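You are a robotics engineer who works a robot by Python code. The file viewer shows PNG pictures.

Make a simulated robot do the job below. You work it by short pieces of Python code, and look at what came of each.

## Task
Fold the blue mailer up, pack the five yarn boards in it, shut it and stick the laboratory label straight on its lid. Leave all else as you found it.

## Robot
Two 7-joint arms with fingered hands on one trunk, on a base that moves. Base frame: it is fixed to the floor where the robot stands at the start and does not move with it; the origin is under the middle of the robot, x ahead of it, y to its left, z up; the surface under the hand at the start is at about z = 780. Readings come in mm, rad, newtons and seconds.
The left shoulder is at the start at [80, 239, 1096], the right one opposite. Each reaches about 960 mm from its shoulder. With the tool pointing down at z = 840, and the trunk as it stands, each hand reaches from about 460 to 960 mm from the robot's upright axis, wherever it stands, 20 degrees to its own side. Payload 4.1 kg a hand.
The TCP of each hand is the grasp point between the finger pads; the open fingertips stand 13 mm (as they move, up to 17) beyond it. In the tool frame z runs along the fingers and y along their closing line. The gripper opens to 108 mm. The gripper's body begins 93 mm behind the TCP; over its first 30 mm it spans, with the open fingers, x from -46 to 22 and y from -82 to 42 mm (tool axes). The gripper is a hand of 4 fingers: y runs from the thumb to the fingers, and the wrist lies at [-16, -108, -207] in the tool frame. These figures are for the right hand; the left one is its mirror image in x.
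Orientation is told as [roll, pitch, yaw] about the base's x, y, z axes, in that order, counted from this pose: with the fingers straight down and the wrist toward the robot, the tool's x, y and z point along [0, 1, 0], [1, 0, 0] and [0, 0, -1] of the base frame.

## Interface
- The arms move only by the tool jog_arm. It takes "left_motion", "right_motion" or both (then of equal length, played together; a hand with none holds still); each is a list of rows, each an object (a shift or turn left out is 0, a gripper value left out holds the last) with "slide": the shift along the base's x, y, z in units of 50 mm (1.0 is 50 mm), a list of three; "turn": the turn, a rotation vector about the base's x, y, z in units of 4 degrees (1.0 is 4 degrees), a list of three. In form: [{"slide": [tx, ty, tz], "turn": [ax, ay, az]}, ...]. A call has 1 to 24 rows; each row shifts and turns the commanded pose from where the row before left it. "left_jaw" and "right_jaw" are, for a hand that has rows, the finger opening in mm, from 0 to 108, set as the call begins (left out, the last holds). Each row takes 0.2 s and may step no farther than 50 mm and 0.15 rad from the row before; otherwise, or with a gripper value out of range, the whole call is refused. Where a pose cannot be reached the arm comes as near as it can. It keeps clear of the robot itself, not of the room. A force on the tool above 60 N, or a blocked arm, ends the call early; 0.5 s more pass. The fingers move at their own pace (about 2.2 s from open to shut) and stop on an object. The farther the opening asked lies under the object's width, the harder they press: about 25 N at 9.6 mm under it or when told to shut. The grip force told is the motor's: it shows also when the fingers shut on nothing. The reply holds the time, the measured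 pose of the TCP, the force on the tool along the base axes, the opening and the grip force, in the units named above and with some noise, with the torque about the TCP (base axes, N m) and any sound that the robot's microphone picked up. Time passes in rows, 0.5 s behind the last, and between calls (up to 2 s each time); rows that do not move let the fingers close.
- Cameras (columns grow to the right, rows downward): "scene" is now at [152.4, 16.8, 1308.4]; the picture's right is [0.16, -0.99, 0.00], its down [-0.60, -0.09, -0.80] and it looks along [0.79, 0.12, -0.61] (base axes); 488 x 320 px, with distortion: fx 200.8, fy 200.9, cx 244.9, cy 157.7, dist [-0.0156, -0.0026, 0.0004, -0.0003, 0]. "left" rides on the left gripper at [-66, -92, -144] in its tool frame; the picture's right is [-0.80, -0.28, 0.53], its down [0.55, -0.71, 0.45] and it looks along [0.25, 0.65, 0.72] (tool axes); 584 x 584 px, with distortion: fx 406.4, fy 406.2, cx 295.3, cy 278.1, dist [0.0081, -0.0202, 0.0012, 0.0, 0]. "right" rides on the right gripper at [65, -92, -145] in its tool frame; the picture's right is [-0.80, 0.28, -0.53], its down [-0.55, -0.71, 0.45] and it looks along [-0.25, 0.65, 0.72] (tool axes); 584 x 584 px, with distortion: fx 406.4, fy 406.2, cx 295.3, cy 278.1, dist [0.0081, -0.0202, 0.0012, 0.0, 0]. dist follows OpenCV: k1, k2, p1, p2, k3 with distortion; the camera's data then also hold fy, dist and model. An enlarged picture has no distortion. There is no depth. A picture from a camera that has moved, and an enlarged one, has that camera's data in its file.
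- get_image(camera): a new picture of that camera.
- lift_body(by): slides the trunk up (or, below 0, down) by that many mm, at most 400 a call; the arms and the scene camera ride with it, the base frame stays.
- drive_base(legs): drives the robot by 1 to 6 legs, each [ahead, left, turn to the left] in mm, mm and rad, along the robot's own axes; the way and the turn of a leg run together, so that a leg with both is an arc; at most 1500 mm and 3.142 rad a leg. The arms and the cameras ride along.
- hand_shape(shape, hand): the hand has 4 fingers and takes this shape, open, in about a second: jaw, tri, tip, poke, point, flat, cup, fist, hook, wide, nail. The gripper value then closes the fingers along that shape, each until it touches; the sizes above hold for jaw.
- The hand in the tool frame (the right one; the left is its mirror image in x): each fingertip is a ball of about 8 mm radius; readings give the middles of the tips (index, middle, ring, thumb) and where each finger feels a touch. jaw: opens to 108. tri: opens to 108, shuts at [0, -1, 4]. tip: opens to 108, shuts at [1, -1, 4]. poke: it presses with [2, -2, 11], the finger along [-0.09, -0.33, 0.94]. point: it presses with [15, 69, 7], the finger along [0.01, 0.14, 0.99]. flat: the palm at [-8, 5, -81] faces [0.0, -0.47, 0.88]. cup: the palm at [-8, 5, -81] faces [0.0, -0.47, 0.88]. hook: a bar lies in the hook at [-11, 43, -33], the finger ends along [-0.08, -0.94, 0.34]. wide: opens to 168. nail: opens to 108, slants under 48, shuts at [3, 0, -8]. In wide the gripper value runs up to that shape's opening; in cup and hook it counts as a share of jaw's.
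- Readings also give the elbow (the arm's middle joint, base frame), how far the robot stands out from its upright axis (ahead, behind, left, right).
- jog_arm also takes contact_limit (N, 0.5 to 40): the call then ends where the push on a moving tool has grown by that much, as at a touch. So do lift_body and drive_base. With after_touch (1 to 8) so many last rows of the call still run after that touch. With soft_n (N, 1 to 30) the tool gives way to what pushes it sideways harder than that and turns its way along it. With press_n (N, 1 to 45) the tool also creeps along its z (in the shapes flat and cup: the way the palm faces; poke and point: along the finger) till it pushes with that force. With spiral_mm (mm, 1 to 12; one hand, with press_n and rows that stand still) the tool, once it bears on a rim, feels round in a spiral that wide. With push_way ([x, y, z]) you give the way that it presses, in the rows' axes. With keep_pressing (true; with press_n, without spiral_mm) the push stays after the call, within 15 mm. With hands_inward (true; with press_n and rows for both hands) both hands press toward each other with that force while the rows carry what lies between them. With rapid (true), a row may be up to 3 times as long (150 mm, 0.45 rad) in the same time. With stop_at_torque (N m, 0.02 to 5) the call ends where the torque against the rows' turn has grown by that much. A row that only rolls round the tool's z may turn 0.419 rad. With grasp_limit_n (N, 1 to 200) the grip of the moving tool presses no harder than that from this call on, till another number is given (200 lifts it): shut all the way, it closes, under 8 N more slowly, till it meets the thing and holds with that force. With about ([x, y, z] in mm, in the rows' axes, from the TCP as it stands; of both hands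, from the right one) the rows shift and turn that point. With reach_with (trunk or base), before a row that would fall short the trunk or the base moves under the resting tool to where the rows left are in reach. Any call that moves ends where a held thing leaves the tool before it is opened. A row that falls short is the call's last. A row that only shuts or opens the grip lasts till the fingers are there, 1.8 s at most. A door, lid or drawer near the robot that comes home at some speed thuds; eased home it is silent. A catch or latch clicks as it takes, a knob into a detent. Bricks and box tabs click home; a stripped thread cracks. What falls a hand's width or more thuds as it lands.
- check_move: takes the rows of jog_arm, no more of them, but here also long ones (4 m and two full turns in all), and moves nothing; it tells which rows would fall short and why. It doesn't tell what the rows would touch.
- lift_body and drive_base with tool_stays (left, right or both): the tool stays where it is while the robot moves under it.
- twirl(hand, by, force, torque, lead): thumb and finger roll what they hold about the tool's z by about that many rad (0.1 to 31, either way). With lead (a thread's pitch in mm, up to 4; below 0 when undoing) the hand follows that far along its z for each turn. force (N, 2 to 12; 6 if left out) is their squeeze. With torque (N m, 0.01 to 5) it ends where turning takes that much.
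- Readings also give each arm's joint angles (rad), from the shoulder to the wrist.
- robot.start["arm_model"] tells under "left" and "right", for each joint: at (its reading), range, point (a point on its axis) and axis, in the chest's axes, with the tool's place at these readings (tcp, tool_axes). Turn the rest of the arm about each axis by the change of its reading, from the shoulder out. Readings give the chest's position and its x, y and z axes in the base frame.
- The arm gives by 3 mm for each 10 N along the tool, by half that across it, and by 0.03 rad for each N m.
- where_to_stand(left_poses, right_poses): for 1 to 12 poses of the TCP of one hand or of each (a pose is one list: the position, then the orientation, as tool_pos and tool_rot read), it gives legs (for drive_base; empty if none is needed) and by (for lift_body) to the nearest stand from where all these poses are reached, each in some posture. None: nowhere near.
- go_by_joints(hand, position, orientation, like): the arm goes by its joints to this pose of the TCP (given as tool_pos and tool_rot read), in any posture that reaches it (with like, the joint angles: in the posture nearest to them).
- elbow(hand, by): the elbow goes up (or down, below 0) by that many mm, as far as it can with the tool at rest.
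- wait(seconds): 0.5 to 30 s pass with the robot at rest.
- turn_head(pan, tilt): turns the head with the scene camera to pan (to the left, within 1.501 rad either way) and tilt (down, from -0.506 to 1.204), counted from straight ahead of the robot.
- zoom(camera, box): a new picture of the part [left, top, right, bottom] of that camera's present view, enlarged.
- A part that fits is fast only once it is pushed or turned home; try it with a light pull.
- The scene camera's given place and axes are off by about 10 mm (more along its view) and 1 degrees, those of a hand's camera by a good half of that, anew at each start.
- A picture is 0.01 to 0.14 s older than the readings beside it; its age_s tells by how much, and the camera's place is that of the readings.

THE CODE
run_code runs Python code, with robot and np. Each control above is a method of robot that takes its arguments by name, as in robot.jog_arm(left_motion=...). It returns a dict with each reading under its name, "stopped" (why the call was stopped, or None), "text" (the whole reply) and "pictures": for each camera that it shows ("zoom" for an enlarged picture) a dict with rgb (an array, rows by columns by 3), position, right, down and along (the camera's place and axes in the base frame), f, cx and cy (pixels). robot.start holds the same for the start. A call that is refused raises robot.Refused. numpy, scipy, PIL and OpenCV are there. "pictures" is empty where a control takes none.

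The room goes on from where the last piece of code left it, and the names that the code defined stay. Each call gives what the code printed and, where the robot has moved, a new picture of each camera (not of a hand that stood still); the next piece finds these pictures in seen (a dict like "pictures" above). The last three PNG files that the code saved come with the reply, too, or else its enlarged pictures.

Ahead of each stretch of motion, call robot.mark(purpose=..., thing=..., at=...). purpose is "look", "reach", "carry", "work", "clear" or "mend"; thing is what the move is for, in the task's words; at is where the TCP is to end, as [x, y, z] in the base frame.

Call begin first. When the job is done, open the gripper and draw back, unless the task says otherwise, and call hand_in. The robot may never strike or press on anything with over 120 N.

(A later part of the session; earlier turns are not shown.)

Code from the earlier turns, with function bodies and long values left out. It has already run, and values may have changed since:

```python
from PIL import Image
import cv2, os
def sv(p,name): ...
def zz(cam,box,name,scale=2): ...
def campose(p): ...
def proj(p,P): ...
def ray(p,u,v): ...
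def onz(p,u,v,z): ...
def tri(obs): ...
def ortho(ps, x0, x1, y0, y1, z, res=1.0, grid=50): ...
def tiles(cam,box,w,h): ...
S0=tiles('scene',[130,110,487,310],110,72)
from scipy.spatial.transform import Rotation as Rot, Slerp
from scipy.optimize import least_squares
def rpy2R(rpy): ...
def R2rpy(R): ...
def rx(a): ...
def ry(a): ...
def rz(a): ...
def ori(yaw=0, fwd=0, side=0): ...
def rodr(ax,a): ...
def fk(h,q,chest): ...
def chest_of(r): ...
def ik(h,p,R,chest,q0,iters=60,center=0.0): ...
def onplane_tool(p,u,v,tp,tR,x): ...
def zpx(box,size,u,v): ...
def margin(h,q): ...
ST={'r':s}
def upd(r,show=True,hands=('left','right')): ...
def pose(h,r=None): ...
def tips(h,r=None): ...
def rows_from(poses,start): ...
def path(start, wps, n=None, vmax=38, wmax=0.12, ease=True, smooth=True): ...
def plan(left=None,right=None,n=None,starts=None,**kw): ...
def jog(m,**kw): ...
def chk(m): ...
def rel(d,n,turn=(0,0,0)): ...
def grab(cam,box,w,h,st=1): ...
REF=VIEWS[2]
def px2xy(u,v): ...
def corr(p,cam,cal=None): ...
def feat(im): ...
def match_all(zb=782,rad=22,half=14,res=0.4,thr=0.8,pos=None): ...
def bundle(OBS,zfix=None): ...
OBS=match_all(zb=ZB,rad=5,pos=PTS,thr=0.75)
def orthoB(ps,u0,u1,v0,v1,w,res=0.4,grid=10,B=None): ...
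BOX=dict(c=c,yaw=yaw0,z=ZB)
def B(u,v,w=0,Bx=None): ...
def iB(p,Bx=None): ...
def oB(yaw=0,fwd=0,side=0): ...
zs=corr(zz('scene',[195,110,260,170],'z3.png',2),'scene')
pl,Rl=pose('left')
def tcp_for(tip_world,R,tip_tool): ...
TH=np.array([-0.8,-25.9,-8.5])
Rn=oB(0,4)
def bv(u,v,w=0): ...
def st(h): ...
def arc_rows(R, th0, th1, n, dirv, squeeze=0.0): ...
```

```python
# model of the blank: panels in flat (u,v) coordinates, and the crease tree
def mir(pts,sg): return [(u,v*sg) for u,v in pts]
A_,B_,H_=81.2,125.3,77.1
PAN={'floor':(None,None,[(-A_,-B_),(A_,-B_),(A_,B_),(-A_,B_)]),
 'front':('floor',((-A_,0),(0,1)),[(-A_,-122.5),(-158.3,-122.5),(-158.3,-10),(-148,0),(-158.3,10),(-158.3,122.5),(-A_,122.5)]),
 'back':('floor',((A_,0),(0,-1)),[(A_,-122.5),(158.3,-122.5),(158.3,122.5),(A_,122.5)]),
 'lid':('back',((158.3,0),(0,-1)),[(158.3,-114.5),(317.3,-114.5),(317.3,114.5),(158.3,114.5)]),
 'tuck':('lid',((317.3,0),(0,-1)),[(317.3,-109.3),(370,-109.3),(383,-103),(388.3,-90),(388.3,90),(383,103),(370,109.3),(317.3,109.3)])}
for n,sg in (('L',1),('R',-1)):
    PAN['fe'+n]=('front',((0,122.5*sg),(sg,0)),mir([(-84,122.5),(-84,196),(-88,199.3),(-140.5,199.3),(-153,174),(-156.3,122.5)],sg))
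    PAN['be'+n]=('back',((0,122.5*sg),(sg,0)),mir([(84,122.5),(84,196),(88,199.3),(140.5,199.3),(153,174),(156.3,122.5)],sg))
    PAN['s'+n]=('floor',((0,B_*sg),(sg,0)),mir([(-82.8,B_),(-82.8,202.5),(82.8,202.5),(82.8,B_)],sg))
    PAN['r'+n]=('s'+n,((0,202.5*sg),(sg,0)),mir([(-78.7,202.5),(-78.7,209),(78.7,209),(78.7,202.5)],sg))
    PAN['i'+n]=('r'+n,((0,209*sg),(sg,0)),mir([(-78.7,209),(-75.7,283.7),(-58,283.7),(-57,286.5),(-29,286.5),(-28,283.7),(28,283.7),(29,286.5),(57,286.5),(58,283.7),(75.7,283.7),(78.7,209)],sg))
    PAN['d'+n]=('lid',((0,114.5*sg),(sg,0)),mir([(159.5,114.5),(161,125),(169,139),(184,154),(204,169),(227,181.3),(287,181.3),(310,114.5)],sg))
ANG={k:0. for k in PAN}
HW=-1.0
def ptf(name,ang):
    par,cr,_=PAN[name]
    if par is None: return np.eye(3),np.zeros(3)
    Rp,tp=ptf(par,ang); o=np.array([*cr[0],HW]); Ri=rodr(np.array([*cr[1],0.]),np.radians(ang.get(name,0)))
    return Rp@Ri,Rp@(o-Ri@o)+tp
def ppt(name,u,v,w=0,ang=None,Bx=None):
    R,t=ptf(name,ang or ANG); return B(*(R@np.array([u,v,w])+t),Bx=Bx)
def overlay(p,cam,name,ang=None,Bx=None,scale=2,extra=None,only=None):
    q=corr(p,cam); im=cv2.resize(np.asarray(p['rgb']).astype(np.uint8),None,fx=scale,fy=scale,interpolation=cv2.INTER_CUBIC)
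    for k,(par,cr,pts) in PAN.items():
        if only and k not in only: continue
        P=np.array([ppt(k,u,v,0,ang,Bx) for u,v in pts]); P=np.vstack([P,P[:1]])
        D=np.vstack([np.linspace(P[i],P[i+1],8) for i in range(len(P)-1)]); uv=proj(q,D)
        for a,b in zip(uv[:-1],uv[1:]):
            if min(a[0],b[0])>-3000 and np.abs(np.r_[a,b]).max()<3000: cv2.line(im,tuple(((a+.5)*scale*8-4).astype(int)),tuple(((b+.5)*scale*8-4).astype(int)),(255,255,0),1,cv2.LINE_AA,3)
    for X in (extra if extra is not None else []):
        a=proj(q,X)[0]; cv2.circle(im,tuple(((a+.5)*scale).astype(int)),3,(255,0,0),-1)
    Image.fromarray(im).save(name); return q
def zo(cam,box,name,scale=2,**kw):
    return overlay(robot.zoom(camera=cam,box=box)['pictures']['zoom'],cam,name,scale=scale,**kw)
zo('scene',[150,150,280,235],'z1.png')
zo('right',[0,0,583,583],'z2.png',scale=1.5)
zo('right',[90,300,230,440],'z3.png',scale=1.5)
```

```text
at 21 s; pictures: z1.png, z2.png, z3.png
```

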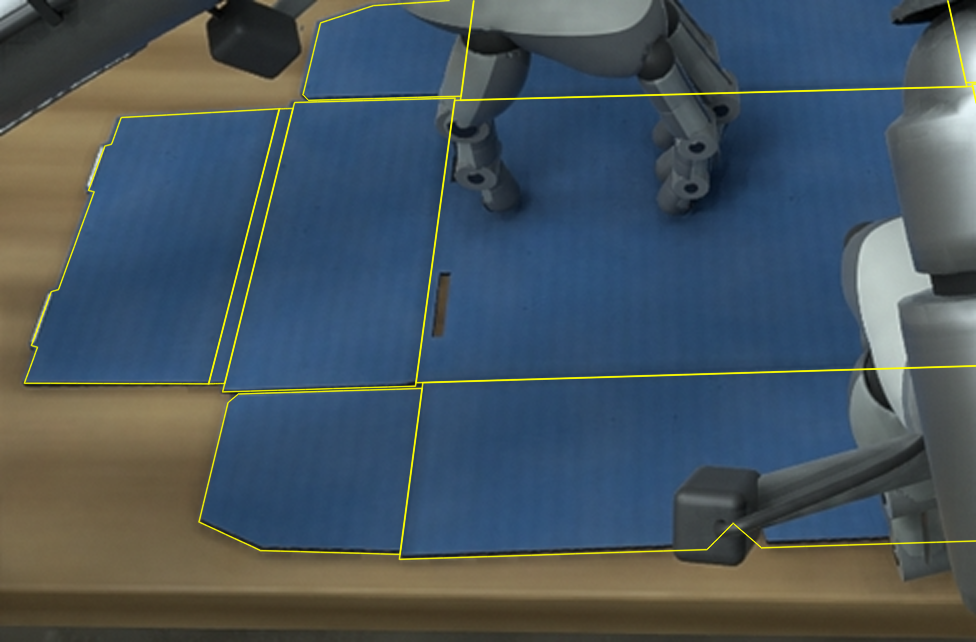

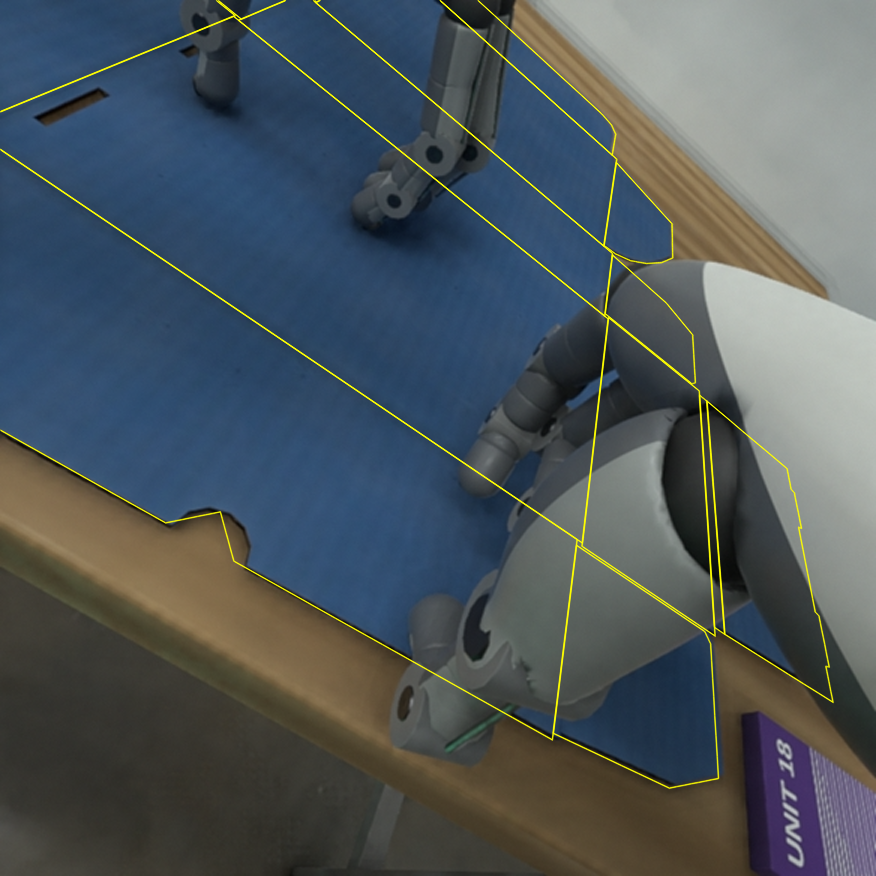

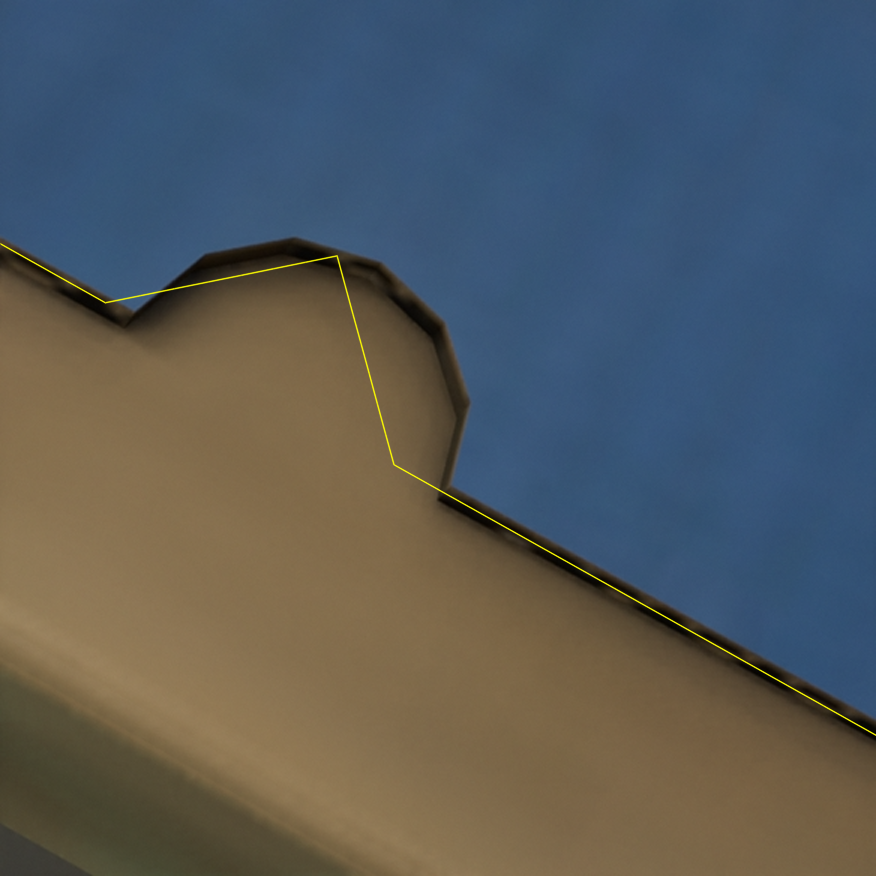

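```python
BOX['c']=BOX['c']+np.array([0.6,0]); BOX['yaw']+=0.15
Rn=oB(0,11)
robot.mark(purpose='mend',thing='blue mailer, front wall',at=list(tcp_for(B(-165,-62,7),Rn,TH)))
jog(plan(right=[(tcp_for(B(-167,-62,17),Rn,TH),Rn),(tcp_for(B(-168,-62,9),Rn,TH),Rn)],n=5))
r=jog({'left_motion':rel([0,0,0],5)},press_n=20,keep_pressing=True)
r=jog({'right_motion':rel([0,0,-3],2)+rel([0,0,0],3)+rel(bv(9,0),6)+rel([0,0,0],3)},press_n=5,push_way=[0,0,-1]); st('right')
```

```text
t 22.6 stopped: None
  left pos [559.2, -33.8, 794.9] rpy [  0.2  -0.3 -83. ] F [2.1, -1.0, 9.3] T [-0.04, -0.06, -0.03] w 60.3 g 0.1
  right pos [413.7, -159.5, 788.8] rpy [ -0.1 -10.7   2.3] F [0.0, -0.5, -0.3] T [0.01, 0.0, -0.01] w 36.5 g 0.1
  > left_touch: [-, [10.6, 36.5, 13.5], -, [-0.2, -42.4, 11.6]]
  > right joints allow a turn about the tool's z of: [5.76, -2.967]
t 24.0 stopped: None
  left pos [559.2, -34.1, 795.1] rpy [  0.3  -0.1 -83. ] F [0.6, -1.8, 21.5] T [0.13, -0.03, 0.0] w 60.8 g 0.0
  right pos [413.5, -160.1, 789.8] rpy [ -0.1 -10.7   2.3] F [-0.6, 0.5, 0.0] T [-0.02, 0.04, -0.02] w 36.5 g 0.1
  > left_mean force: [1.79, -1.81, 18.54]
  > left_touch: [[-12.5, 39.7, 12.6], [10.6, 36.0, 12.7], -, [0.2, -43.5, 12.7]]
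  > right_mean force: [-0.03, 0.2, 0.05]
  > left joints allow a turn about the tool's z of: [2.967, -1.745]
t 27.3 stopped: None
  left pos [559.2, -33.8, 794.9] rpy [  0.5  -0.2 -83. ] F [2.2, 0.2, 19.2] T [0.02, -0.08, 0.04] w 60.4 g 0.0
  right pos [421.4, -158.3, 785.2] rpy [  0.  -10.4   2.3] F [-4.3, 0.3, 4.5] T [-0.01, 0.13, -0.03] w 36.5 g 0.1
  > left_mean force: [1.95, 0.41, 19.33]
  > left_touch: [[-12.9, 40.2, 13.2], [11.3, 35.9, 12.3], -, [-0.2, -43.1, 13.0]]
  > right_mean force: [-3.55, 0.21, 5.35]
  > right_touch: [-, -, -, [1.2, -23.9, 0.3]]
  > right joints allow a turn about the tool's z of: [5.76, -2.967]
   right tips(box) [[-109.4, -59.7, 15.2], [-163.3, -61.4, 5.2]] tool [[1.0, 26.2, -7.7], [-0.7, -28.6, -7.6]]
at 27 s; pictures: scene, right
```

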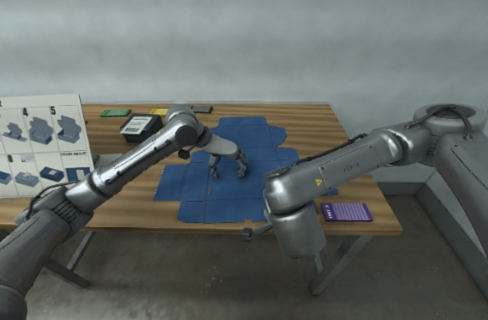

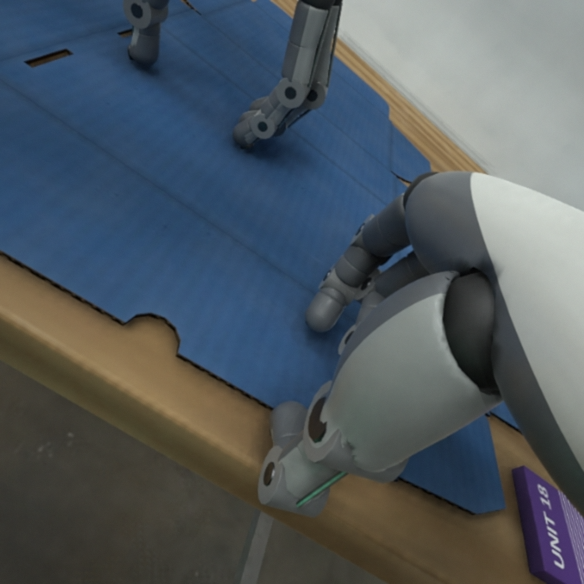

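```python
r=jog({'right_motion':rel(bv(3.5,0),3)+rel([0,0,0],3)},press_n=5,push_way=[0,0,-1]); st('right')
zo('right',[90,300,330,540],'z3.png',scale=1.5)
```

```text
t 28.9 stopped: None
  left pos [559.3, -33.6, 794.7] rpy [  0.5  -0.3 -83. ] F [2.7, -0.5, 18.9] T [-0.05, -0.09, -0.03] w 60.3 g 0.1
  right pos [422.4, -160.4, 785.4] rpy [ -0.2 -10.3   2.3] F [-8.9, -2.5, 4.8] T [-0.02, 0.18, 0.0] w 37.4 g 0.0
  > left_mean force: [2.6, 0.32, 19.02]
  > left_touch: [[-12.7, 40.3, 12.7], [11.7, 37.1, 13.0], -, [0.1, -43.3, 12.7]]
  > right_mean force: [-8.8, -0.53, 5.32]
  > right_touch: [-, -, -, [-2.2, -23.5, -0.3]]
  > right joints allow a turn about the tool's z of: [5.76, -2.967]
   right tips(box) [[-108.5, -61.8, 15.3], [-162.3, -63.9, 7.2]] tool [[1.0, 26.2, -7.7], [-1.1, -28.2, -9.3]]
at 29 s; pictures: scene, z3.png
```

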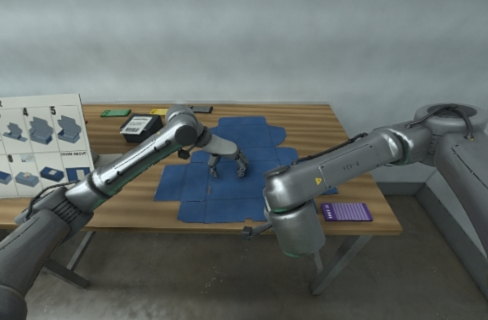

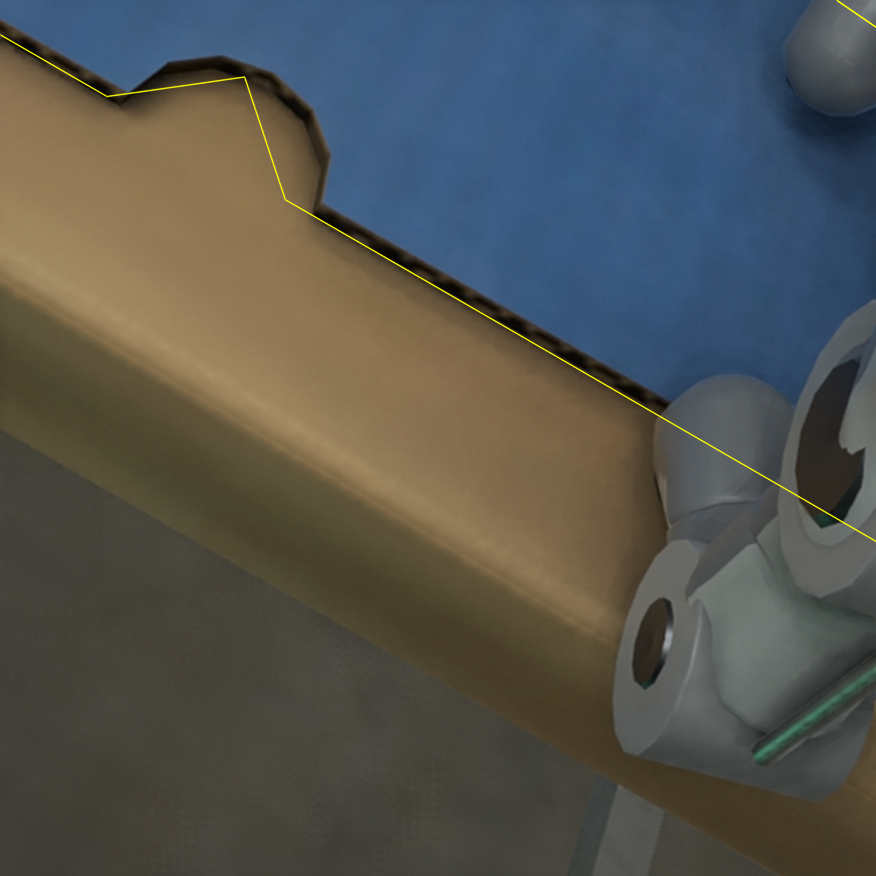

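```python
robot.mark(purpose='work',thing='blue mailer, front wall',at=list(pose('right')[0]+bv(2,0,16)))
r=jog({'right_motion':arc_rows(77,0,12,8,bv(1,0),0.0)+rel([0,0,0],3)},press_n=7,push_way=list(bv(1,0,-0.1))); st('right')
zo('right',[90,300,330,540],'z3.png',scale=1.5)
```

```text
t 31.6 stopped: None
  left pos [559.7, -33.3, 795.1] rpy [  0.2  -0.3 -82.8] F [2.1, 0.8, 21.1] T [0.1, -0.08, 0.07] w 60.4 g 0.2
  right pos [429.4, -158.9, 800.5] rpy [ -0.2 -10.9   2.5] F [0.6, -0.2, -1.4] T [-0.01, 0.01, 0.04] w 36.2 g 0.1
  > left_mean force: [1.89, 0.82, 20.66]
  > left_touch: [[-12.5, 38.7, 13.2], [10.8, 36.4, 13.0], -, [-0.1, -41.9, 12.9]]
  > right_mean force: [-0.36, -0.09, -0.03]
  > right joints allow a turn about the tool's z of: [5.76, -2.967]
   right tips(box) [[-101.6, -60.5, 30.7], [-153.6, -62.6, 21.8]] tool [[1.0, 26.2, -7.7], [-1.0, -26.6, -8.8]]
at 32 s; pictures: scene, right, z3.png
```

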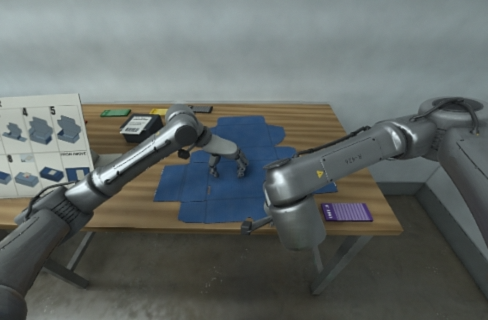

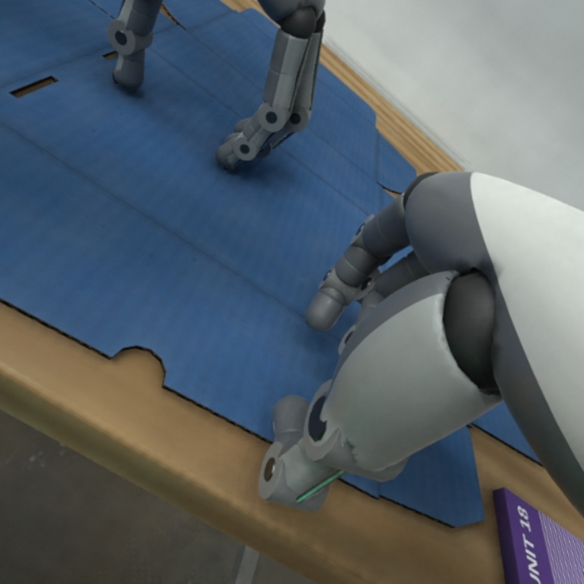

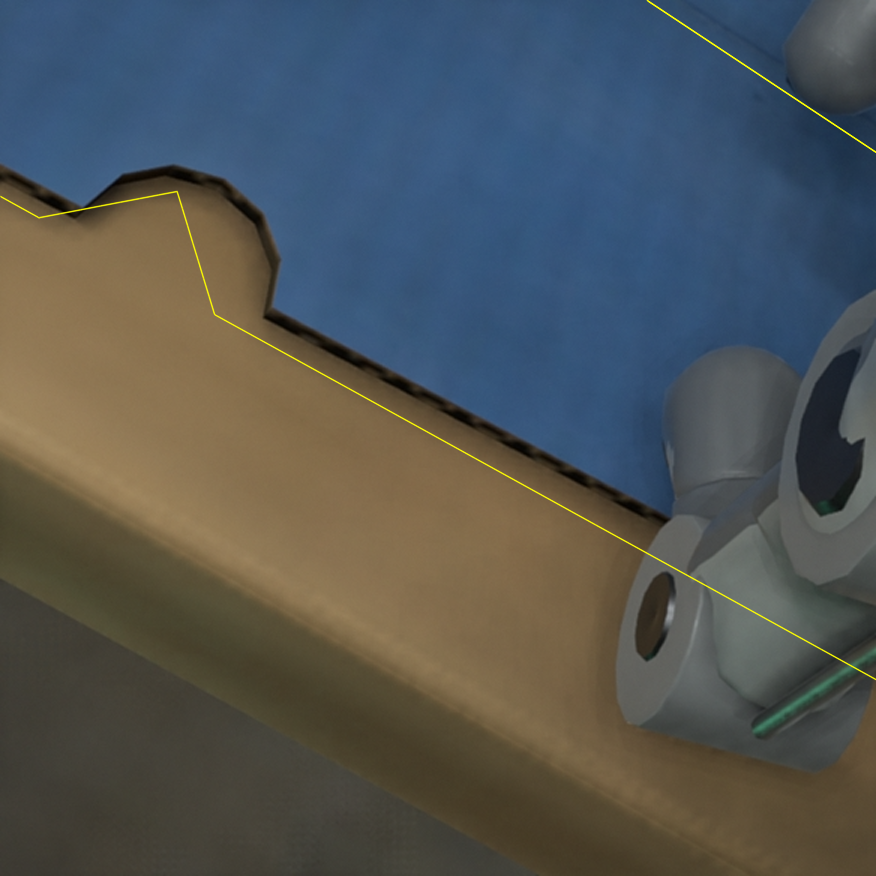

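```python
from matplotlib.path import Path as MPath
def free_edges(name):
    par,cr,pts=PAN[name]; E=[]; n=len(pts); P=np.array(pts,float)
    area=0.5*np.sum(P[:,0]*np.roll(P[:,1],-1)-P[:,1]*np.roll(P[:,0],-1))
    for i in range(n):
        a,b=P[i],P[(i+1)%n]; L=np.linalg.norm(b-a); t=(b-a)/L; nn=np.array([t[1],-t[0]])*np.sign(area)
        if L<8: continue
        for f in (np.arange(int(L//5))+0.5)/int(L//5):
            x=a+(b-a)*f
            if name=='front' and abs(x[1])<13: continue
            crease=any(MPath(np.array(PAN[k][2])).contains_point(x+nn*0.5) for k in PAN if k!=name)
            E.append((x,nn,crease))
    return E
EDG={k:free_edges(k) for k in PAN}
for sg in (1,-1):
    for uc in (43,-43):
        for du in np.linspace(-13,13,6):
            EDG['floor']+= [(np.array([uc+du,116.5*sg]),np.array([0,sg*1.]),False),(np.array([uc+du,121*sg]),np.array([0,-sg*1.]),False)]
        EDG['floor']+=[(np.array([uc+16.6,118.7*sg]),np.array([-1.,0]),False),(np.array([uc-16.6,118.7*sg]),np.array([1.,0]),False)]
def wtf(name,ang,Bx):
    R,t=ptf(name,ang); Rb=rz(Bx['yaw']); return Rb@R,Rb@t+np.array([*Bx['c'],Bx['z']])
def isblue(c): return (c[...,2]>1.35*c[...,0]+4)&(c[...,2]>1.12*c[...,1])
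def fit(pics,free=(),posefit=True,ang=None,Bx=None,ranges=(10,6,3,2),panels=None,verbose=True,creases=()):
    ang=dict(ang or ANG); Bx=dict(Bx or BOX); free=list(free)
    ims=[cv2.GaussianBlur(np.asarray(p['rgb']).astype(np.float32),(0,0),0.8) for p in pics]
    def setx(x):
        a=dict(ang); b=dict(Bx); i=0
        if posefit: b['c']=Bx['c']+x[:2]; b['yaw']=Bx['yaw']+x[2]; i=3
        for j,k in enumerate(free): a[k]=ang[k]+x[i+j]
        return a,b
    x=np.zeros(3*posefit+len(free))
    for rg in ranges:
        a,b=setx(x); T={k:wtf(k,a,b) for k in PAN}; M=[]
        for pi,(p,im) in enumerate(zip(pics,ims)):
            C=np.array(p['position'])
            for k in (panels or PAN):
                R,t=T[k]; E=[e for e in EDG[k] if (not e[2]) or k in creases]
                if not E: continue
                w=0. if (C-t)@R[:,2]>0 else -2.
                L=np.array([[*e[0],w] for e in E]); N=np.array([[*e[1],0] for e in E]); X=L@R.T+t
                uv=proj(p,X); ok=(uv>5).all(1)&(uv[:,0]<im.shape[1]-5)&(uv[:,1]<im.shape[0]-5)
                if not ok.any(): continue
                D=X-C; dist=np.linalg.norm(D,axis=1); ok&=np.abs(D@R[:,2])/dist>0.08
                for k2 in PAN:
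                    if k2==k: continue
                    R2,t2=T[k2]; c2=(C-t2)@R2; d2=D@R2; sx=(-1-c2[2])/np.where(np.abs(d2[:,2])<1e-9,1e-9,d2[:,2])
                    hit=(sx>0)&(sx<1-4/dist)
                    if hit.any(): ok&=~(hit&MPath(np.array(PAN[k2][2])).contains_points((c2+d2*sx[:,None])[:,:2]))
                Tn=np.c_[-N[:,1],N[:,0],N[:,2]]
                tv=proj(p,X+Tn@R.T)-uv; nv=np.c_[tv[:,1],-tv[:,0]]; nv/=np.linalg.norm(nv,axis=1)[:,None]+1e-9
                nv*=np.sign(((proj(p,X+N@R.T)-uv)*nv).sum(1))[:,None]
                for j in np.where(ok)[0]:
                    ppm=p['f']/dist[j]; kk=max(3,rg*ppm); ss=np.arange(-kk-2,kk+2.01,0.5)
                    q=uv[j]+np.outer(ss,nv[j])
                    if q.min()<0 or q[:,0].max()>im.shape[1]-1 or q[:,1].max()>im.shape[0]-1: continue
                    pr=cv2.remap(im,q[:,0].astype(np.float32)[None],q[:,1].astype(np.float32)[None],cv2.INTER_LINEAR)[0]
                    g=np.abs(pr[4:,2]-pr[:-4,2]); g=g*isblue(pr[np.maximum(np.arange(len(g))-2,0)])
                    sc=g*np.exp(-0.5*(ss[2:-2]/kk)**2); jj=int(np.argmax(sc))
                    if g[jj]<7 or jj in (0,len(g)-1): continue
                    outc=pr[min(len(pr)-1,jj+8)]
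                    if abs(outc[2]-outc[0])<14 and outc.mean()>45 and abs(outc[1]-outc[0])<14: continue   # grey: a hand in front
                    M.append((pi,k,L[j],uv[j]+ss[2+jj]*nv[j],nv[j],ppm))
        groups={}
        for m_ in M: groups.setdefault((m_[0],m_[1]),[]).append(m_)
        G=[(pics[pi],k,*[np.array([m_[i] for m_ in ms]) for i in (2,3,4,5)]) for (pi,k),ms in groups.items()]
        def f(x):
            a,b=setx(x); T={k:wtf(k,a,b) for k in {g[1] for g in G}}
            return np.concatenate([((proj(p,L@T[k][0].T+T[k][1])-U)*Nv).sum(1)/pp for p,k,L,U,Nv,pp in G]+[x*0.02])
        x=least_squares(f,x,loss='cauchy',f_scale=max(0.4,rg/6)).x
    a,b=setx(x); rs=f(x)[:-len(x)]
    if verbose:
        cnt={}; i=0
        for g in G:
            n=len(g[2]); c_=cnt.setdefault(g[1],[0,0]); c_[0]+=int((np.abs(rs[i:i+n])<0.8).sum()); c_[1]+=n; i+=n
        print('fit c',b['c'].round(1),'yaw',round(b['yaw'],2),{k:round(a[k],1) for k in free},'inliers',{k:'%d/%d'%tuple(v) for k,v in cnt.items()})
    return a,b
def zc(cam,box): return corr(robot.zoom(camera=cam,box=[int(v) for v in box])['pictures']['zoom'],cam)
def tc(cam,box,w,h): return [corr(t,cam) for t in tiles(cam,box,w,h)]
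pics=tc('scene',[150,110,345,230],110,72)+[zc('right',[0,0,583,583]),zc('left',[0,0,583,583])]
a,b=fit(pics,free=['front'])
zo('right',[90,300,330,540],'z3.png',scale=1.5,ang=a,Bx=b)
zo('scene',[150,150,280,235],'z1.png',ang=a,Bx=b);
```

```text
Traceback (most recent call last):
  File "code27", line 2, in <module>
    from matplotlib.path import Path as MPath
ModuleNotFoundError: No module named 'matplotlib'
at 32 s; pictures: none, as the robot has not moved
```

```python
class MPath:
    def __init__(s_,P): s_.P=np.array(P,float)
    def contains_points(s_,X):
        X=np.atleast_2d(X); ins=np.zeros(len(X),bool); P=s_.P
        for a,b in zip(P,np.roll(P,-1,0)):
            if a[1]==b[1]: continue
            ins^=((a[1]>X[:,1])!=(b[1]>X[:,1]))&(X[:,0]<(b[0]-a[0])*(X[:,1]-a[1])/(b[1]-a[1])+a[0])
        return ins
    def contains_point(s_,x): return bool(s_.contains_points(x)[0])
def free_edges(name):
    par,cr,pts=PAN[name]; E=[]; n=len(pts); P=np.array(pts,float)
    area=0.5*np.sum(P[:,0]*np.roll(P[:,1],-1)-P[:,1]*np.roll(P[:,0],-1))
    for i in range(n):
        a,b=P[i],P[(i+1)%n]; L=np.linalg.norm(b-a); t=(b-a)/L; nn=np.array([t[1],-t[0]])*np.sign(area)
        if L<8: continue
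        for f in (np.arange(int(L//5))+0.5)/int(L//5):
            x=a+(b-a)*f
            if name=='front' and abs(x[1])<13: continue
            crease=any(MPath(np.array(PAN[k][2])).contains_point(x+nn*0.5) for k in PAN if k!=name)
            E.append((x,nn,crease))
    return E
EDG={k:free_edges(k) for k in PAN}
for sg in (1,-1):
    for uc in (43,-43):
        for du in np.linspace(-13,13,6):
            EDG['floor']+= [(np.array([uc+du,116.5*sg]),np.array([0,sg*1.]),False),(np.array([uc+du,121*sg]),np.array([0,-sg*1.]),False)]
        EDG['floor']+=[(np.array([uc+16.6,118.7*sg]),np.array([-1.,0]),False),(np.array([uc-16.6,118.7*sg]),np.array([1.,0]),False)]
def wtf(name,ang,Bx):
    R,t=ptf(name,ang); Rb=rz(Bx['yaw']); return Rb@R,Rb@t+np.array([*Bx['c'],Bx['z']])
def isblue(c): return (c[...,2]>1.35*c[...,0]+4)&(c[...,2]>1.12*c[...,1])
def fit(pics,free=(),posefit=True,ang=None,Bx=None,ranges=(10,6,3,2),panels=None,verbose=True,creases=()):
    ang=dict(ang or ANG); Bx=dict(Bx or BOX); free=list(free)
    ims=[cv2.GaussianBlur(np.asarray(p['rgb']).astype(np.float32),(0,0),0.8) for p in pics]
    def setx(x):
        a=dict(ang); b=dict(Bx); i=0
        if posefit: b['c']=Bx['c']+x[:2]; b['yaw']=Bx['yaw']+x[2]; i=3
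        for j,k in enumerate(free): a[k]=ang[k]+x[i+j]
        return a,b
    x=np.zeros(3*posefit+len(free))
    for rg in ranges:
        a,b=setx(x); T={k:wtf(k,a,b) for k in PAN}; M=[]
        for pi,(p,im) in enumerate(zip(pics,ims)):
            C=np.array(p['position'])
            for k in (panels or PAN):
                R,t=T[k]; E=[e for e in EDG[k] if (not e[2]) or k in creases]
                if not E: continue
                w=0. if (C-t)@R[:,2]>0 else -2.
                L=np.array([[*e[0],w] for e in E]); N=np.array([[*e[1],0] for e in E]); X=L@R.T+t
                uv=proj(p,X); ok=(uv>5).all(1)&(uv[:,0]<im.shape[1]-5)&(uv[:,1]<im.shape[0]-5)
                if not ok.any(): continue
                D=X-C; dist=np.linalg.norm(D,axis=1); ok&=np.abs(D@R[:,2])/dist>0.08
                for k2 in PAN:
                    if k2==k: continue
                    R2,t2=T[k2]; c2=(C-t2)@R2; d2=D@R2; sx=(-1-c2[2])/np.where(np.abs(d2[:,2])<1e-9,1e-9,d2[:,2])
                    hit=(sx>0)&(sx<1-4/dist)
                    if hit.any(): ok&=~(hit&MPath(np.array(PAN[k2][2])).contains_points((c2+d2*sx[:,None])[:,:2]))
                Tn=np.c_[-N[:,1],N[:,0],N[:,2]]
                tv=proj(p,X+Tn@R.T)-uv; nv=np.c_[tv[:,1],-tv[:,0]]; nv/=np.linalg.norm(nv,axis=1)[:,None]+1e-9
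                nv*=np.sign(((proj(p,X+N@R.T)-uv)*nv).sum(1))[:,None]
                for j in np.where(ok)[0]:
                    ppm=p['f']/dist[j]; kk=max(3,rg*ppm); ss=np.arange(-kk-2,kk+2.01,0.5)
                    q=uv[j]+np.outer(ss,nv[j])
                    if q.min()<0 or q[:,0].max()>im.shape[1]-1 or q[:,1].max()>im.shape[0]-1: continue
                    pr=cv2.remap(im,q[:,0].astype(np.float32)[None],q[:,1].astype(np.float32)[None],cv2.INTER_LINEAR)[0]
                    g=np.abs(pr[4:,2]-pr[:-4,2]); g=g*isblue(pr[np.maximum(np.arange(len(g))-2,0)])
                    sc=g*np.exp(-0.5*(ss[2:-2]/kk)**2); jj=int(np.argmax(sc))
                    if g[jj]<7 or jj in (0,len(g)-1): continue
                    outc=pr[min(len(pr)-1,jj+8)]
                    if abs(outc[2]-outc[0])<14 and outc.mean()>45 and abs(outc[1]-outc[0])<14 and not GREYOK: continue   # grey: a hand in front
                    M.append((pi,k,L[j],uv[j]+ss[2+jj]*nv[j],nv[j],ppm))
        groups={}
        for m_ in M: groups.setdefault((m_[0],m_[1]),[]).append(m_)
        G=[(pics[pi],k,*[np.array([m_[i] for m_ in ms]) for i in (2,3,4,5)]) for (pi,k),ms in groups.items()]
        def f(x):
            a,b=setx(x); T={k:wtf(k,a,b) for k in {g[1] for g in G}}
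            return np.concatenate([((proj(p,L@T[k][0].T+T[k][1])-U)*Nv).sum(1)/pp for p,k,L,U,Nv,pp in G]+[x*0.02])
        x=least_squares(f,x,loss='cauchy',f_scale=max(0.4,rg/6)).x
    a,b=setx(x); rs=f(x)[:-len(x)]
    if verbose:
        cnt={}; i=0
        for g in G:
            n=len(g[2]); c_=cnt.setdefault(g[1],[0,0]); c_[0]+=int((np.abs(rs[i:i+n])<0.8).sum()); c_[1]+=n; i+=n
        print('fit c',b['c'].round(1),'yaw',round(b['yaw'],2),{k:round(float(a[k]),1) for k in free},'inliers',{k:'%d/%d'%tuple(v) for k,v in cnt.items()})
    return a,b
GREYOK=True
def zc(cam,box): return corr(robot.zoom(camera=cam,box=[int(v) for v in box])['pictures']['zoom'],cam)
def tc(cam,box,w,h): return [corr(t,cam) for t in tiles(cam,box,w,h)]
pics=tc('scene',[150,110,345,230],110,72)+[zc('right',[0,0,583,583]),zc('left',[0,0,583,583])]
a,b=fit(pics,free=['front'])
zo('right',[90,300,330,540],'z3.png',scale=1.5,ang=a,Bx=b)
zo('scene',[150,150,280,235],'z1.png',ang=a,Bx=b);
```

```text
fit c [557.2 -91.1] yaw 3.67 {'front': 0.0} inliers {'floor': '59/108', 'lid': '3/8', 'tuck': '42/135', 'beL': '20/56', 'sL': '45/49', 'iL': '51/82', 'dL': '9/16', 'back': '6/9', 'beR': '17/41', 'sR': '18/31', 'dR': '38/79', 'front': '47/68', 'feL': '32/39', 'iR': '49/88', 'feR': '16/39'}
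at 32 s; pictures: z3.png, z1.png
```

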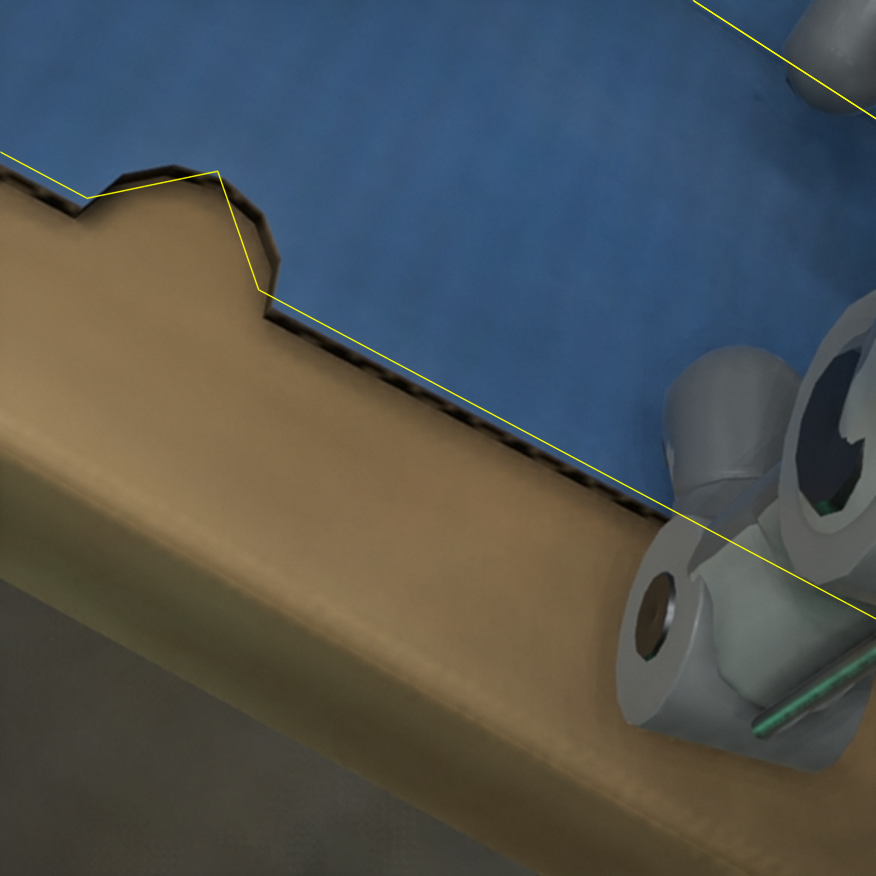

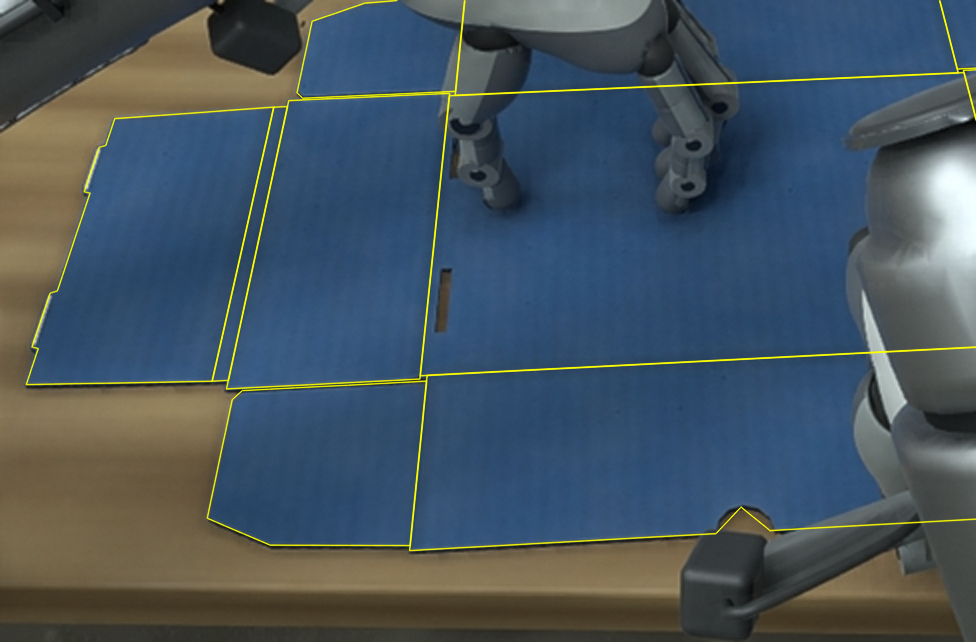

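```python
cal,ZB,PTS,res=bundle(OBS,zfix=782.3); CAL=cal
pics=tc('scene',[150,110,345,230],110,72)+[zc('right',[0,0,583,583]),zc('left',[0,0,583,583])]
ANG,BOX=fit(pics,Bx=b)
ts=[corr(t,'scene') for t in REF['tiles']]+[corr(t,'scene') for t in tiles('scene',[300,185,410,245],82,54)[:0]]
full=tc('scene',[60,170,410,250],110,72)
Image.fromarray(ortho(full[:]+ts,330,560,-560,420,780,0.85,grid=50)).save('o1.png')
Image.fromarray(ortho([corr(t,'scene') for t in S0],340,500,-500,-260,788,0.3,grid=10)).save('o2.png')
```

```text
z 782.3044040022781 drift [-0.41 -1.14 -0.  ] rms by view [(0, 0.13), (1, 0.25), (2, 0.14), (3, 0.22), (4, 0.16), (5, 0.15), (6, 0.28)]
scene [-3.26 11.22  3.31] [-0.2   0.64 -0.04]
left [4.51 5.4  2.13] [ 0.01 -0.69 -0.06]
right [ 1.71 -4.43 -0.95] [0.27 0.67 0.15]
fit c [556.9 -91.5] yaw 3.76 {} inliers {'floor': '95/107', 'lid': '4/8', 'tuck': '75/135', 'beL': '26/55', 'sL': '39/49', 'iL': '59/82', 'dL': '8/15', 'back': '2/9', 'beR': '28/40', 'sR': '19/29', 'dR': '63/78', 'front': '46/66', 'feL': '33/39', 'iR': '67/87', 'feR': '11/39'}
at 32 s; pictures: o1.png, o2.png
```

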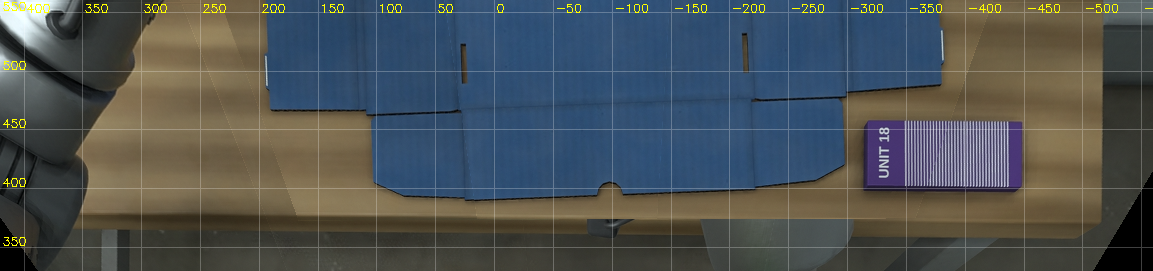

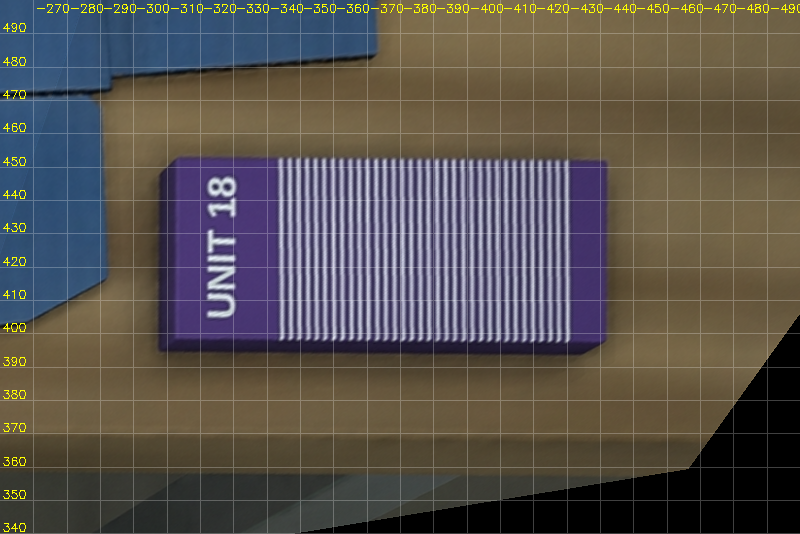

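```python
robot.mark(purpose='reach',thing='blue mailer, floor',at=list(B(12,50,12)))
pr,Rr=pose('right')
Rh=oB(0,22)
print(robot.check_move(**plan(right=[(tcp_for(B(-165,-50,40),Rh,[-1,-31,-8.5]),Rh),(tcp_for(B(-170,-50,-12),Rh,[-1,-31,-8.5]),Rh)]))['text'])
pl,Rl=pose('left')
jog(plan(left=[(pl+[0,0,10],None),(B(12,50,20),oB(-86))],right=[(tcp_for(B(-175,-50,30),Rh,[-1,-31,-8.5]),Rh)],n=6),left_jaw=108,right_jaw=45)
r=jog({'left_motion':rel([0,0,-8],3)+rel([0,0,0],5)},press_n=8,keep_pressing=True); st('left'); st('right')
```

```text
every row is in reach
right fingertips at the last pose, as now bent (base frame): [[444.0, -147.0, 790.0], [401.0, -160.0, 819.0], [395.0, -178.0, 825.0], [395.0, -152.0, 771.0]]
t 33.3 stopped: None
  left pos [564.0, -39.9, 795.0] rpy [ -0.2  -0.2 -82.6] F [-1.4, 1.2, 5.0] T [-0.25, -0.08, -0.07] w 104.4 g 0.0
  right pos [418.7, -149.3, 815.7] rpy [  0.2 -22.    3.4] F [1.2, -0.8, -0.1] T [0.02, 0.05, 0.03] w 45.2 g 0.0
  > left_touch: [-, [12.4, 62.9, 12.1], -, -]
  > left joints allow a turn about the tool's z of: [2.967, -1.745]
  > right joints allow a turn about the tool's z of: [5.585, -0.349]
t 35.4 stopped: None
  left pos [564.1, -40.2, 794.9] rpy [ -0.1  -0.7 -82.7] F [-1.9, 2.4, 9.3] T [-0.5, -0.16, -0.06] w 104.9 g 0.0
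  right pos [417.8, -148.9, 815.2] rpy [  0.2 -22.    3.4] F [-0.6, 1.1, 0.5] T [-0.01, -0.01, -0.01] w 45.2 g 0.0
  > left_mean force: [-3.05, 2.83, 9.97]
  > left_touch: [-, [11.3, 65.2, 13.1], -, -]
  > right_mean force: [0.1, -0.18, -0.19]
  > left joints allow a turn about the tool's z of: [2.967, -1.745]
   left tips(box) [[5.8, -10.0, 9.0], [13.2, 112.3, 9.0]] tool [[-8.4, 60.3, 4.4], [6.4, -61.3, 2.8]]
   right tips(box) [[-118.1, -48.0, 52.3], [-175.1, -49.5, 29.8]] tool [[0.3, 30.0, -8.8], [-1.5, -31.3, -9.3]]
at 35 s; pictures: scene, right, left
```

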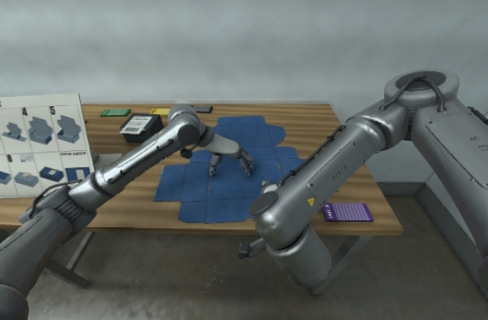

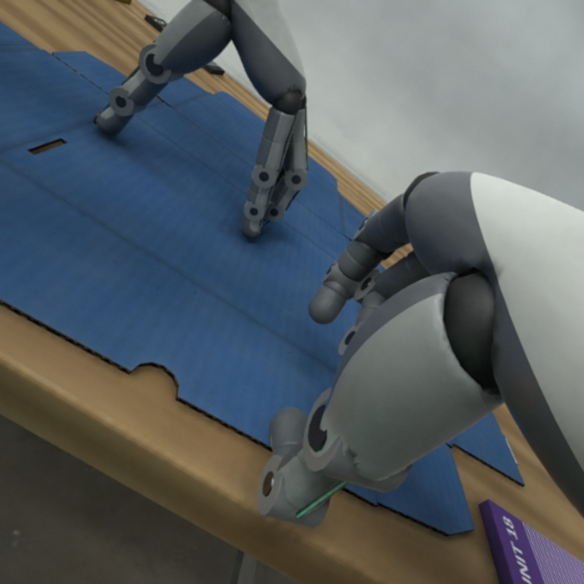

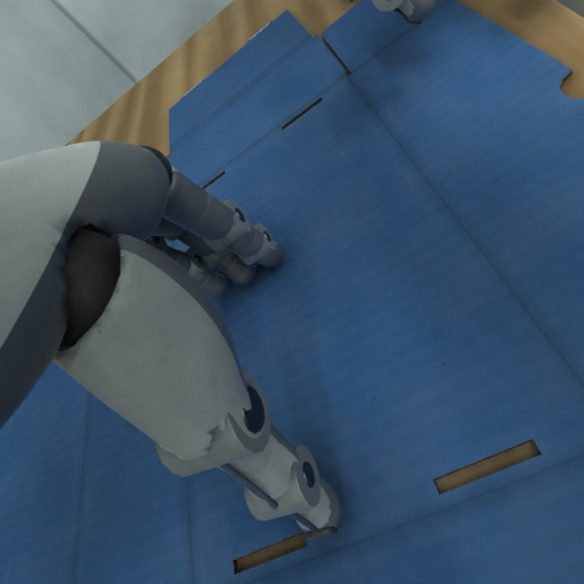

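```python
robot.mark(purpose='work',thing='blue mailer',at=[420,40,795])
pl,Rl=pose('left')
ax=Rl[:,0]  # tool x
Rt=oB(-86.4,1.0)
turn=np.degrees(Rot.from_matrix(Rt@Rl.T).as_rotvec()); turn[2]=0
r=jog({'left_motion':rel([0,0,-0.5],2,turn)+rel([0,0,0],2)+rel([0,8,0],4,(0,0,-4.2))+rel([0,0,0],2)},press_n=10,keep_pressing=True); st('left')
def scene_pics(box=(150,105,345,240)): return tc('scene',box,110,72)
def hand_pics(): return [zc('right',[0,0,583,583]),zc('left',[0,0,583,583])]
b0=dict(BOX); b0['c']=BOX['c']+np.array([-4,8]); b0['yaw']-=4
ANG,BOX=fit(scene_pics()+hand_pics(),Bx=b0,ranges=(16,10,6,3,2))
zo('scene',[150,105,345,240],'z1.png');
```

```text
t 37.9 stopped: None
  left pos [565.9, -34.2, 793.5] rpy [  0.1  -1.2 -86. ] F [2.5, -3.1, 9.9] T [-0.6, -0.16, 0.14] w 104.8 g 0.1
  right pos [418.2, -149.9, 815.7] rpy [  0.2 -22.    3.4] F [-0.1, 0.7, 0.1] T [0.03, -0.01, 0.01] w 45.2 g 0.1
  > left_mean force: [2.61, -2.75, 10.14]
  > left_touch: [-, [11.0, 67.9, 12.6], -, [6.1, -60.7, 8.7]]
  > right_mean force: [-0.01, 0.14, 0.03]
  > left joints allow a turn about the tool's z of: [2.967, -1.92]
   left tips(box) [[4.6, -3.8, 8.1], [18.9, 117.9, 7.1]] tool [[-8.4, 60.3, 4.4], [6.4, -61.3, 2.8]]
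fit c [556.4 -91.2] yaw 3.58 {} inliers {'floor': '77/110', 'lid': '4/8', 'tuck': '63/128', 'beL': '36/61', 'sL': '39/42', 'iL': '49/66', 'dL': '17/21', 'back': '5/8', 'beR': '32/42', 'sR': '21/33', 'iR': '57/84', 'dR': '23/58', 'front': '29/69', 'feL': '32/39', 'feR': '30/47'}
at 38 s; pictures: scene, left, z1.png
```

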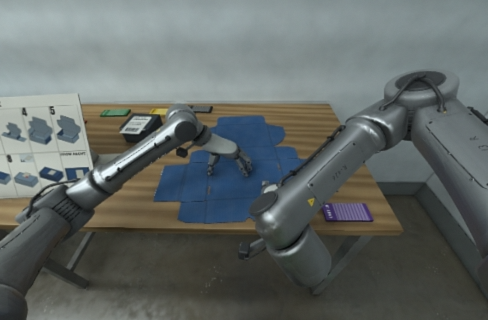

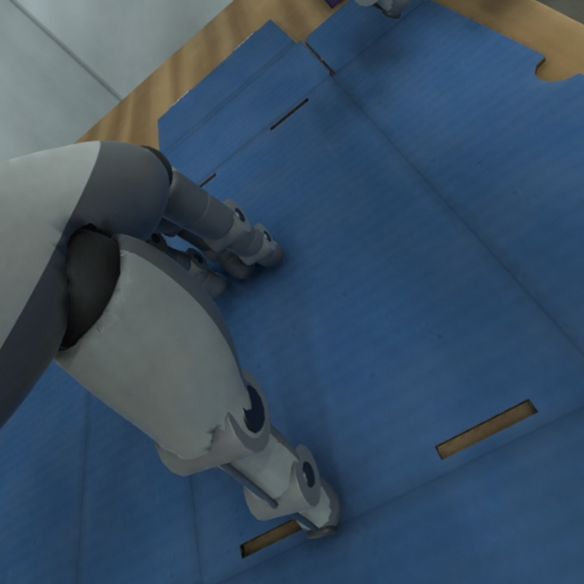

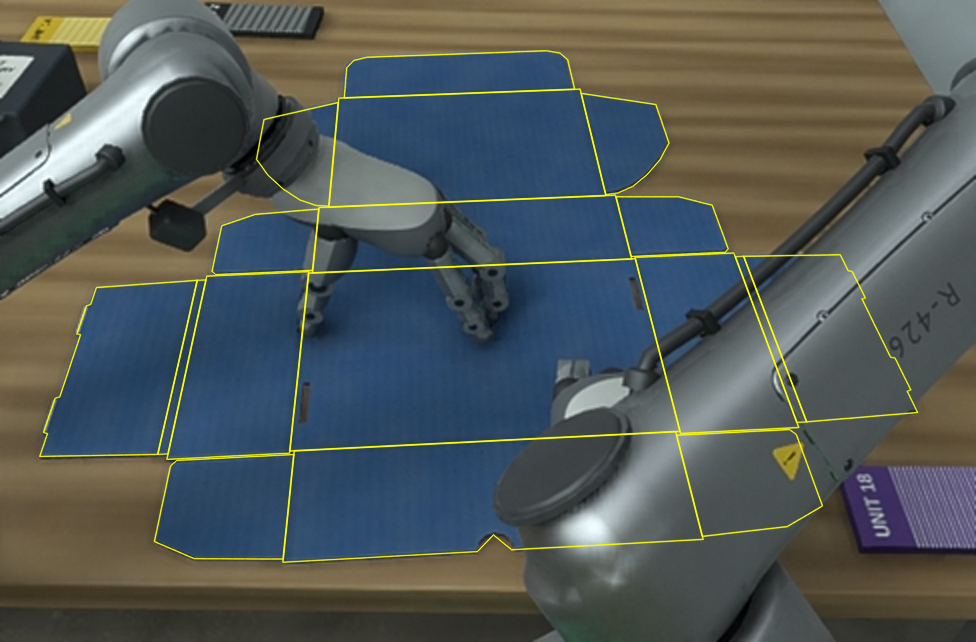

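```python
robot.mark(purpose='mend',thing='blue mailer, floor',at=list(B(5,45,12)))
Rt=oB(-90,2.6,12)
TL=np.array([[-8.4,60.3,4.4],[6.4,-61.3,2.8]])
pt=tcp_for(B(10,45,9),Rt,TL.mean(0))
print((TL@Rt.T+pt),np.array([9.3,64,5])@Rt.T+pt)
pl,Rl=pose('left')
stt={'left':(pl-[0,0,3.0],Rl)}
jog(plan(left=[(pl+[0,-3,4],oB(-90,2,6)),(pt+[0,0,1],Rt)],n=4,starts=stt))
r=jog({'left_motion':rel([0,0,-3],2)+rel([0,0,0],5)},press_n=10,push_way=[0,0,-1],keep_pressing=True); st('left')
```

```text
[[ 559.7  -106.81  791.68]
 [ 567.36   15.45  790.92]] [ 577.3  -109.44  794.94]
t 39.2 stopped: None
  left pos [564.1, -44.4, 794.6] rpy [ 11.8  -1.2 -87. ] F [0.6, -0.2, 0.6] T [-0.04, 0.0, -0.02] w 104.9 g 0.0
  right pos [418.5, -149.5, 815.7] rpy [  0.2 -22.    3.4] F [0.1, -0.4, 0.4] T [-0.02, 0.02, 0.0] w 45.2 g 0.0
  > left_touch: [[-9.9, 60.0, 10.6], -, -, -]
  > left joints allow a turn about the tool's z of: [3.316, -1.745]
t 41.0 stopped: None
  left pos [561.5, -43.8, 791.5] rpy [ 12.1  -1.8 -87.1] F [-0.4, 2.1, 10.9] T [-0.36, -0.05, -0.03] w 108.1 g 0.0
  right pos [418.1, -149.4, 815.8] rpy [  0.2 -22.    3.4] F [1.2, -0.3, 0.5] T [0.0, -0.04, -0.01] w 45.2 g 0.0
  > left_mean force: [-0.05, 2.74, 10.85]
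  > left_touch: [[-10.5, 61.9, 9.3], [5.6, 64.6, 12.7], -, [5.6, -62.1, 9.1]]
  > right_mean force: [0.06, 0.1, 0.02]
  > left joints allow a turn about the tool's z of: [3.316, -1.745]
   left tips(box) [[-0.0, -16.0, 6.1], [17.4, 108.9, 6.4]] tool [[-8.3, 63.0, 3.5], [8.2, -62.1, 2.6]]
at 41 s; pictures: scene, left
```

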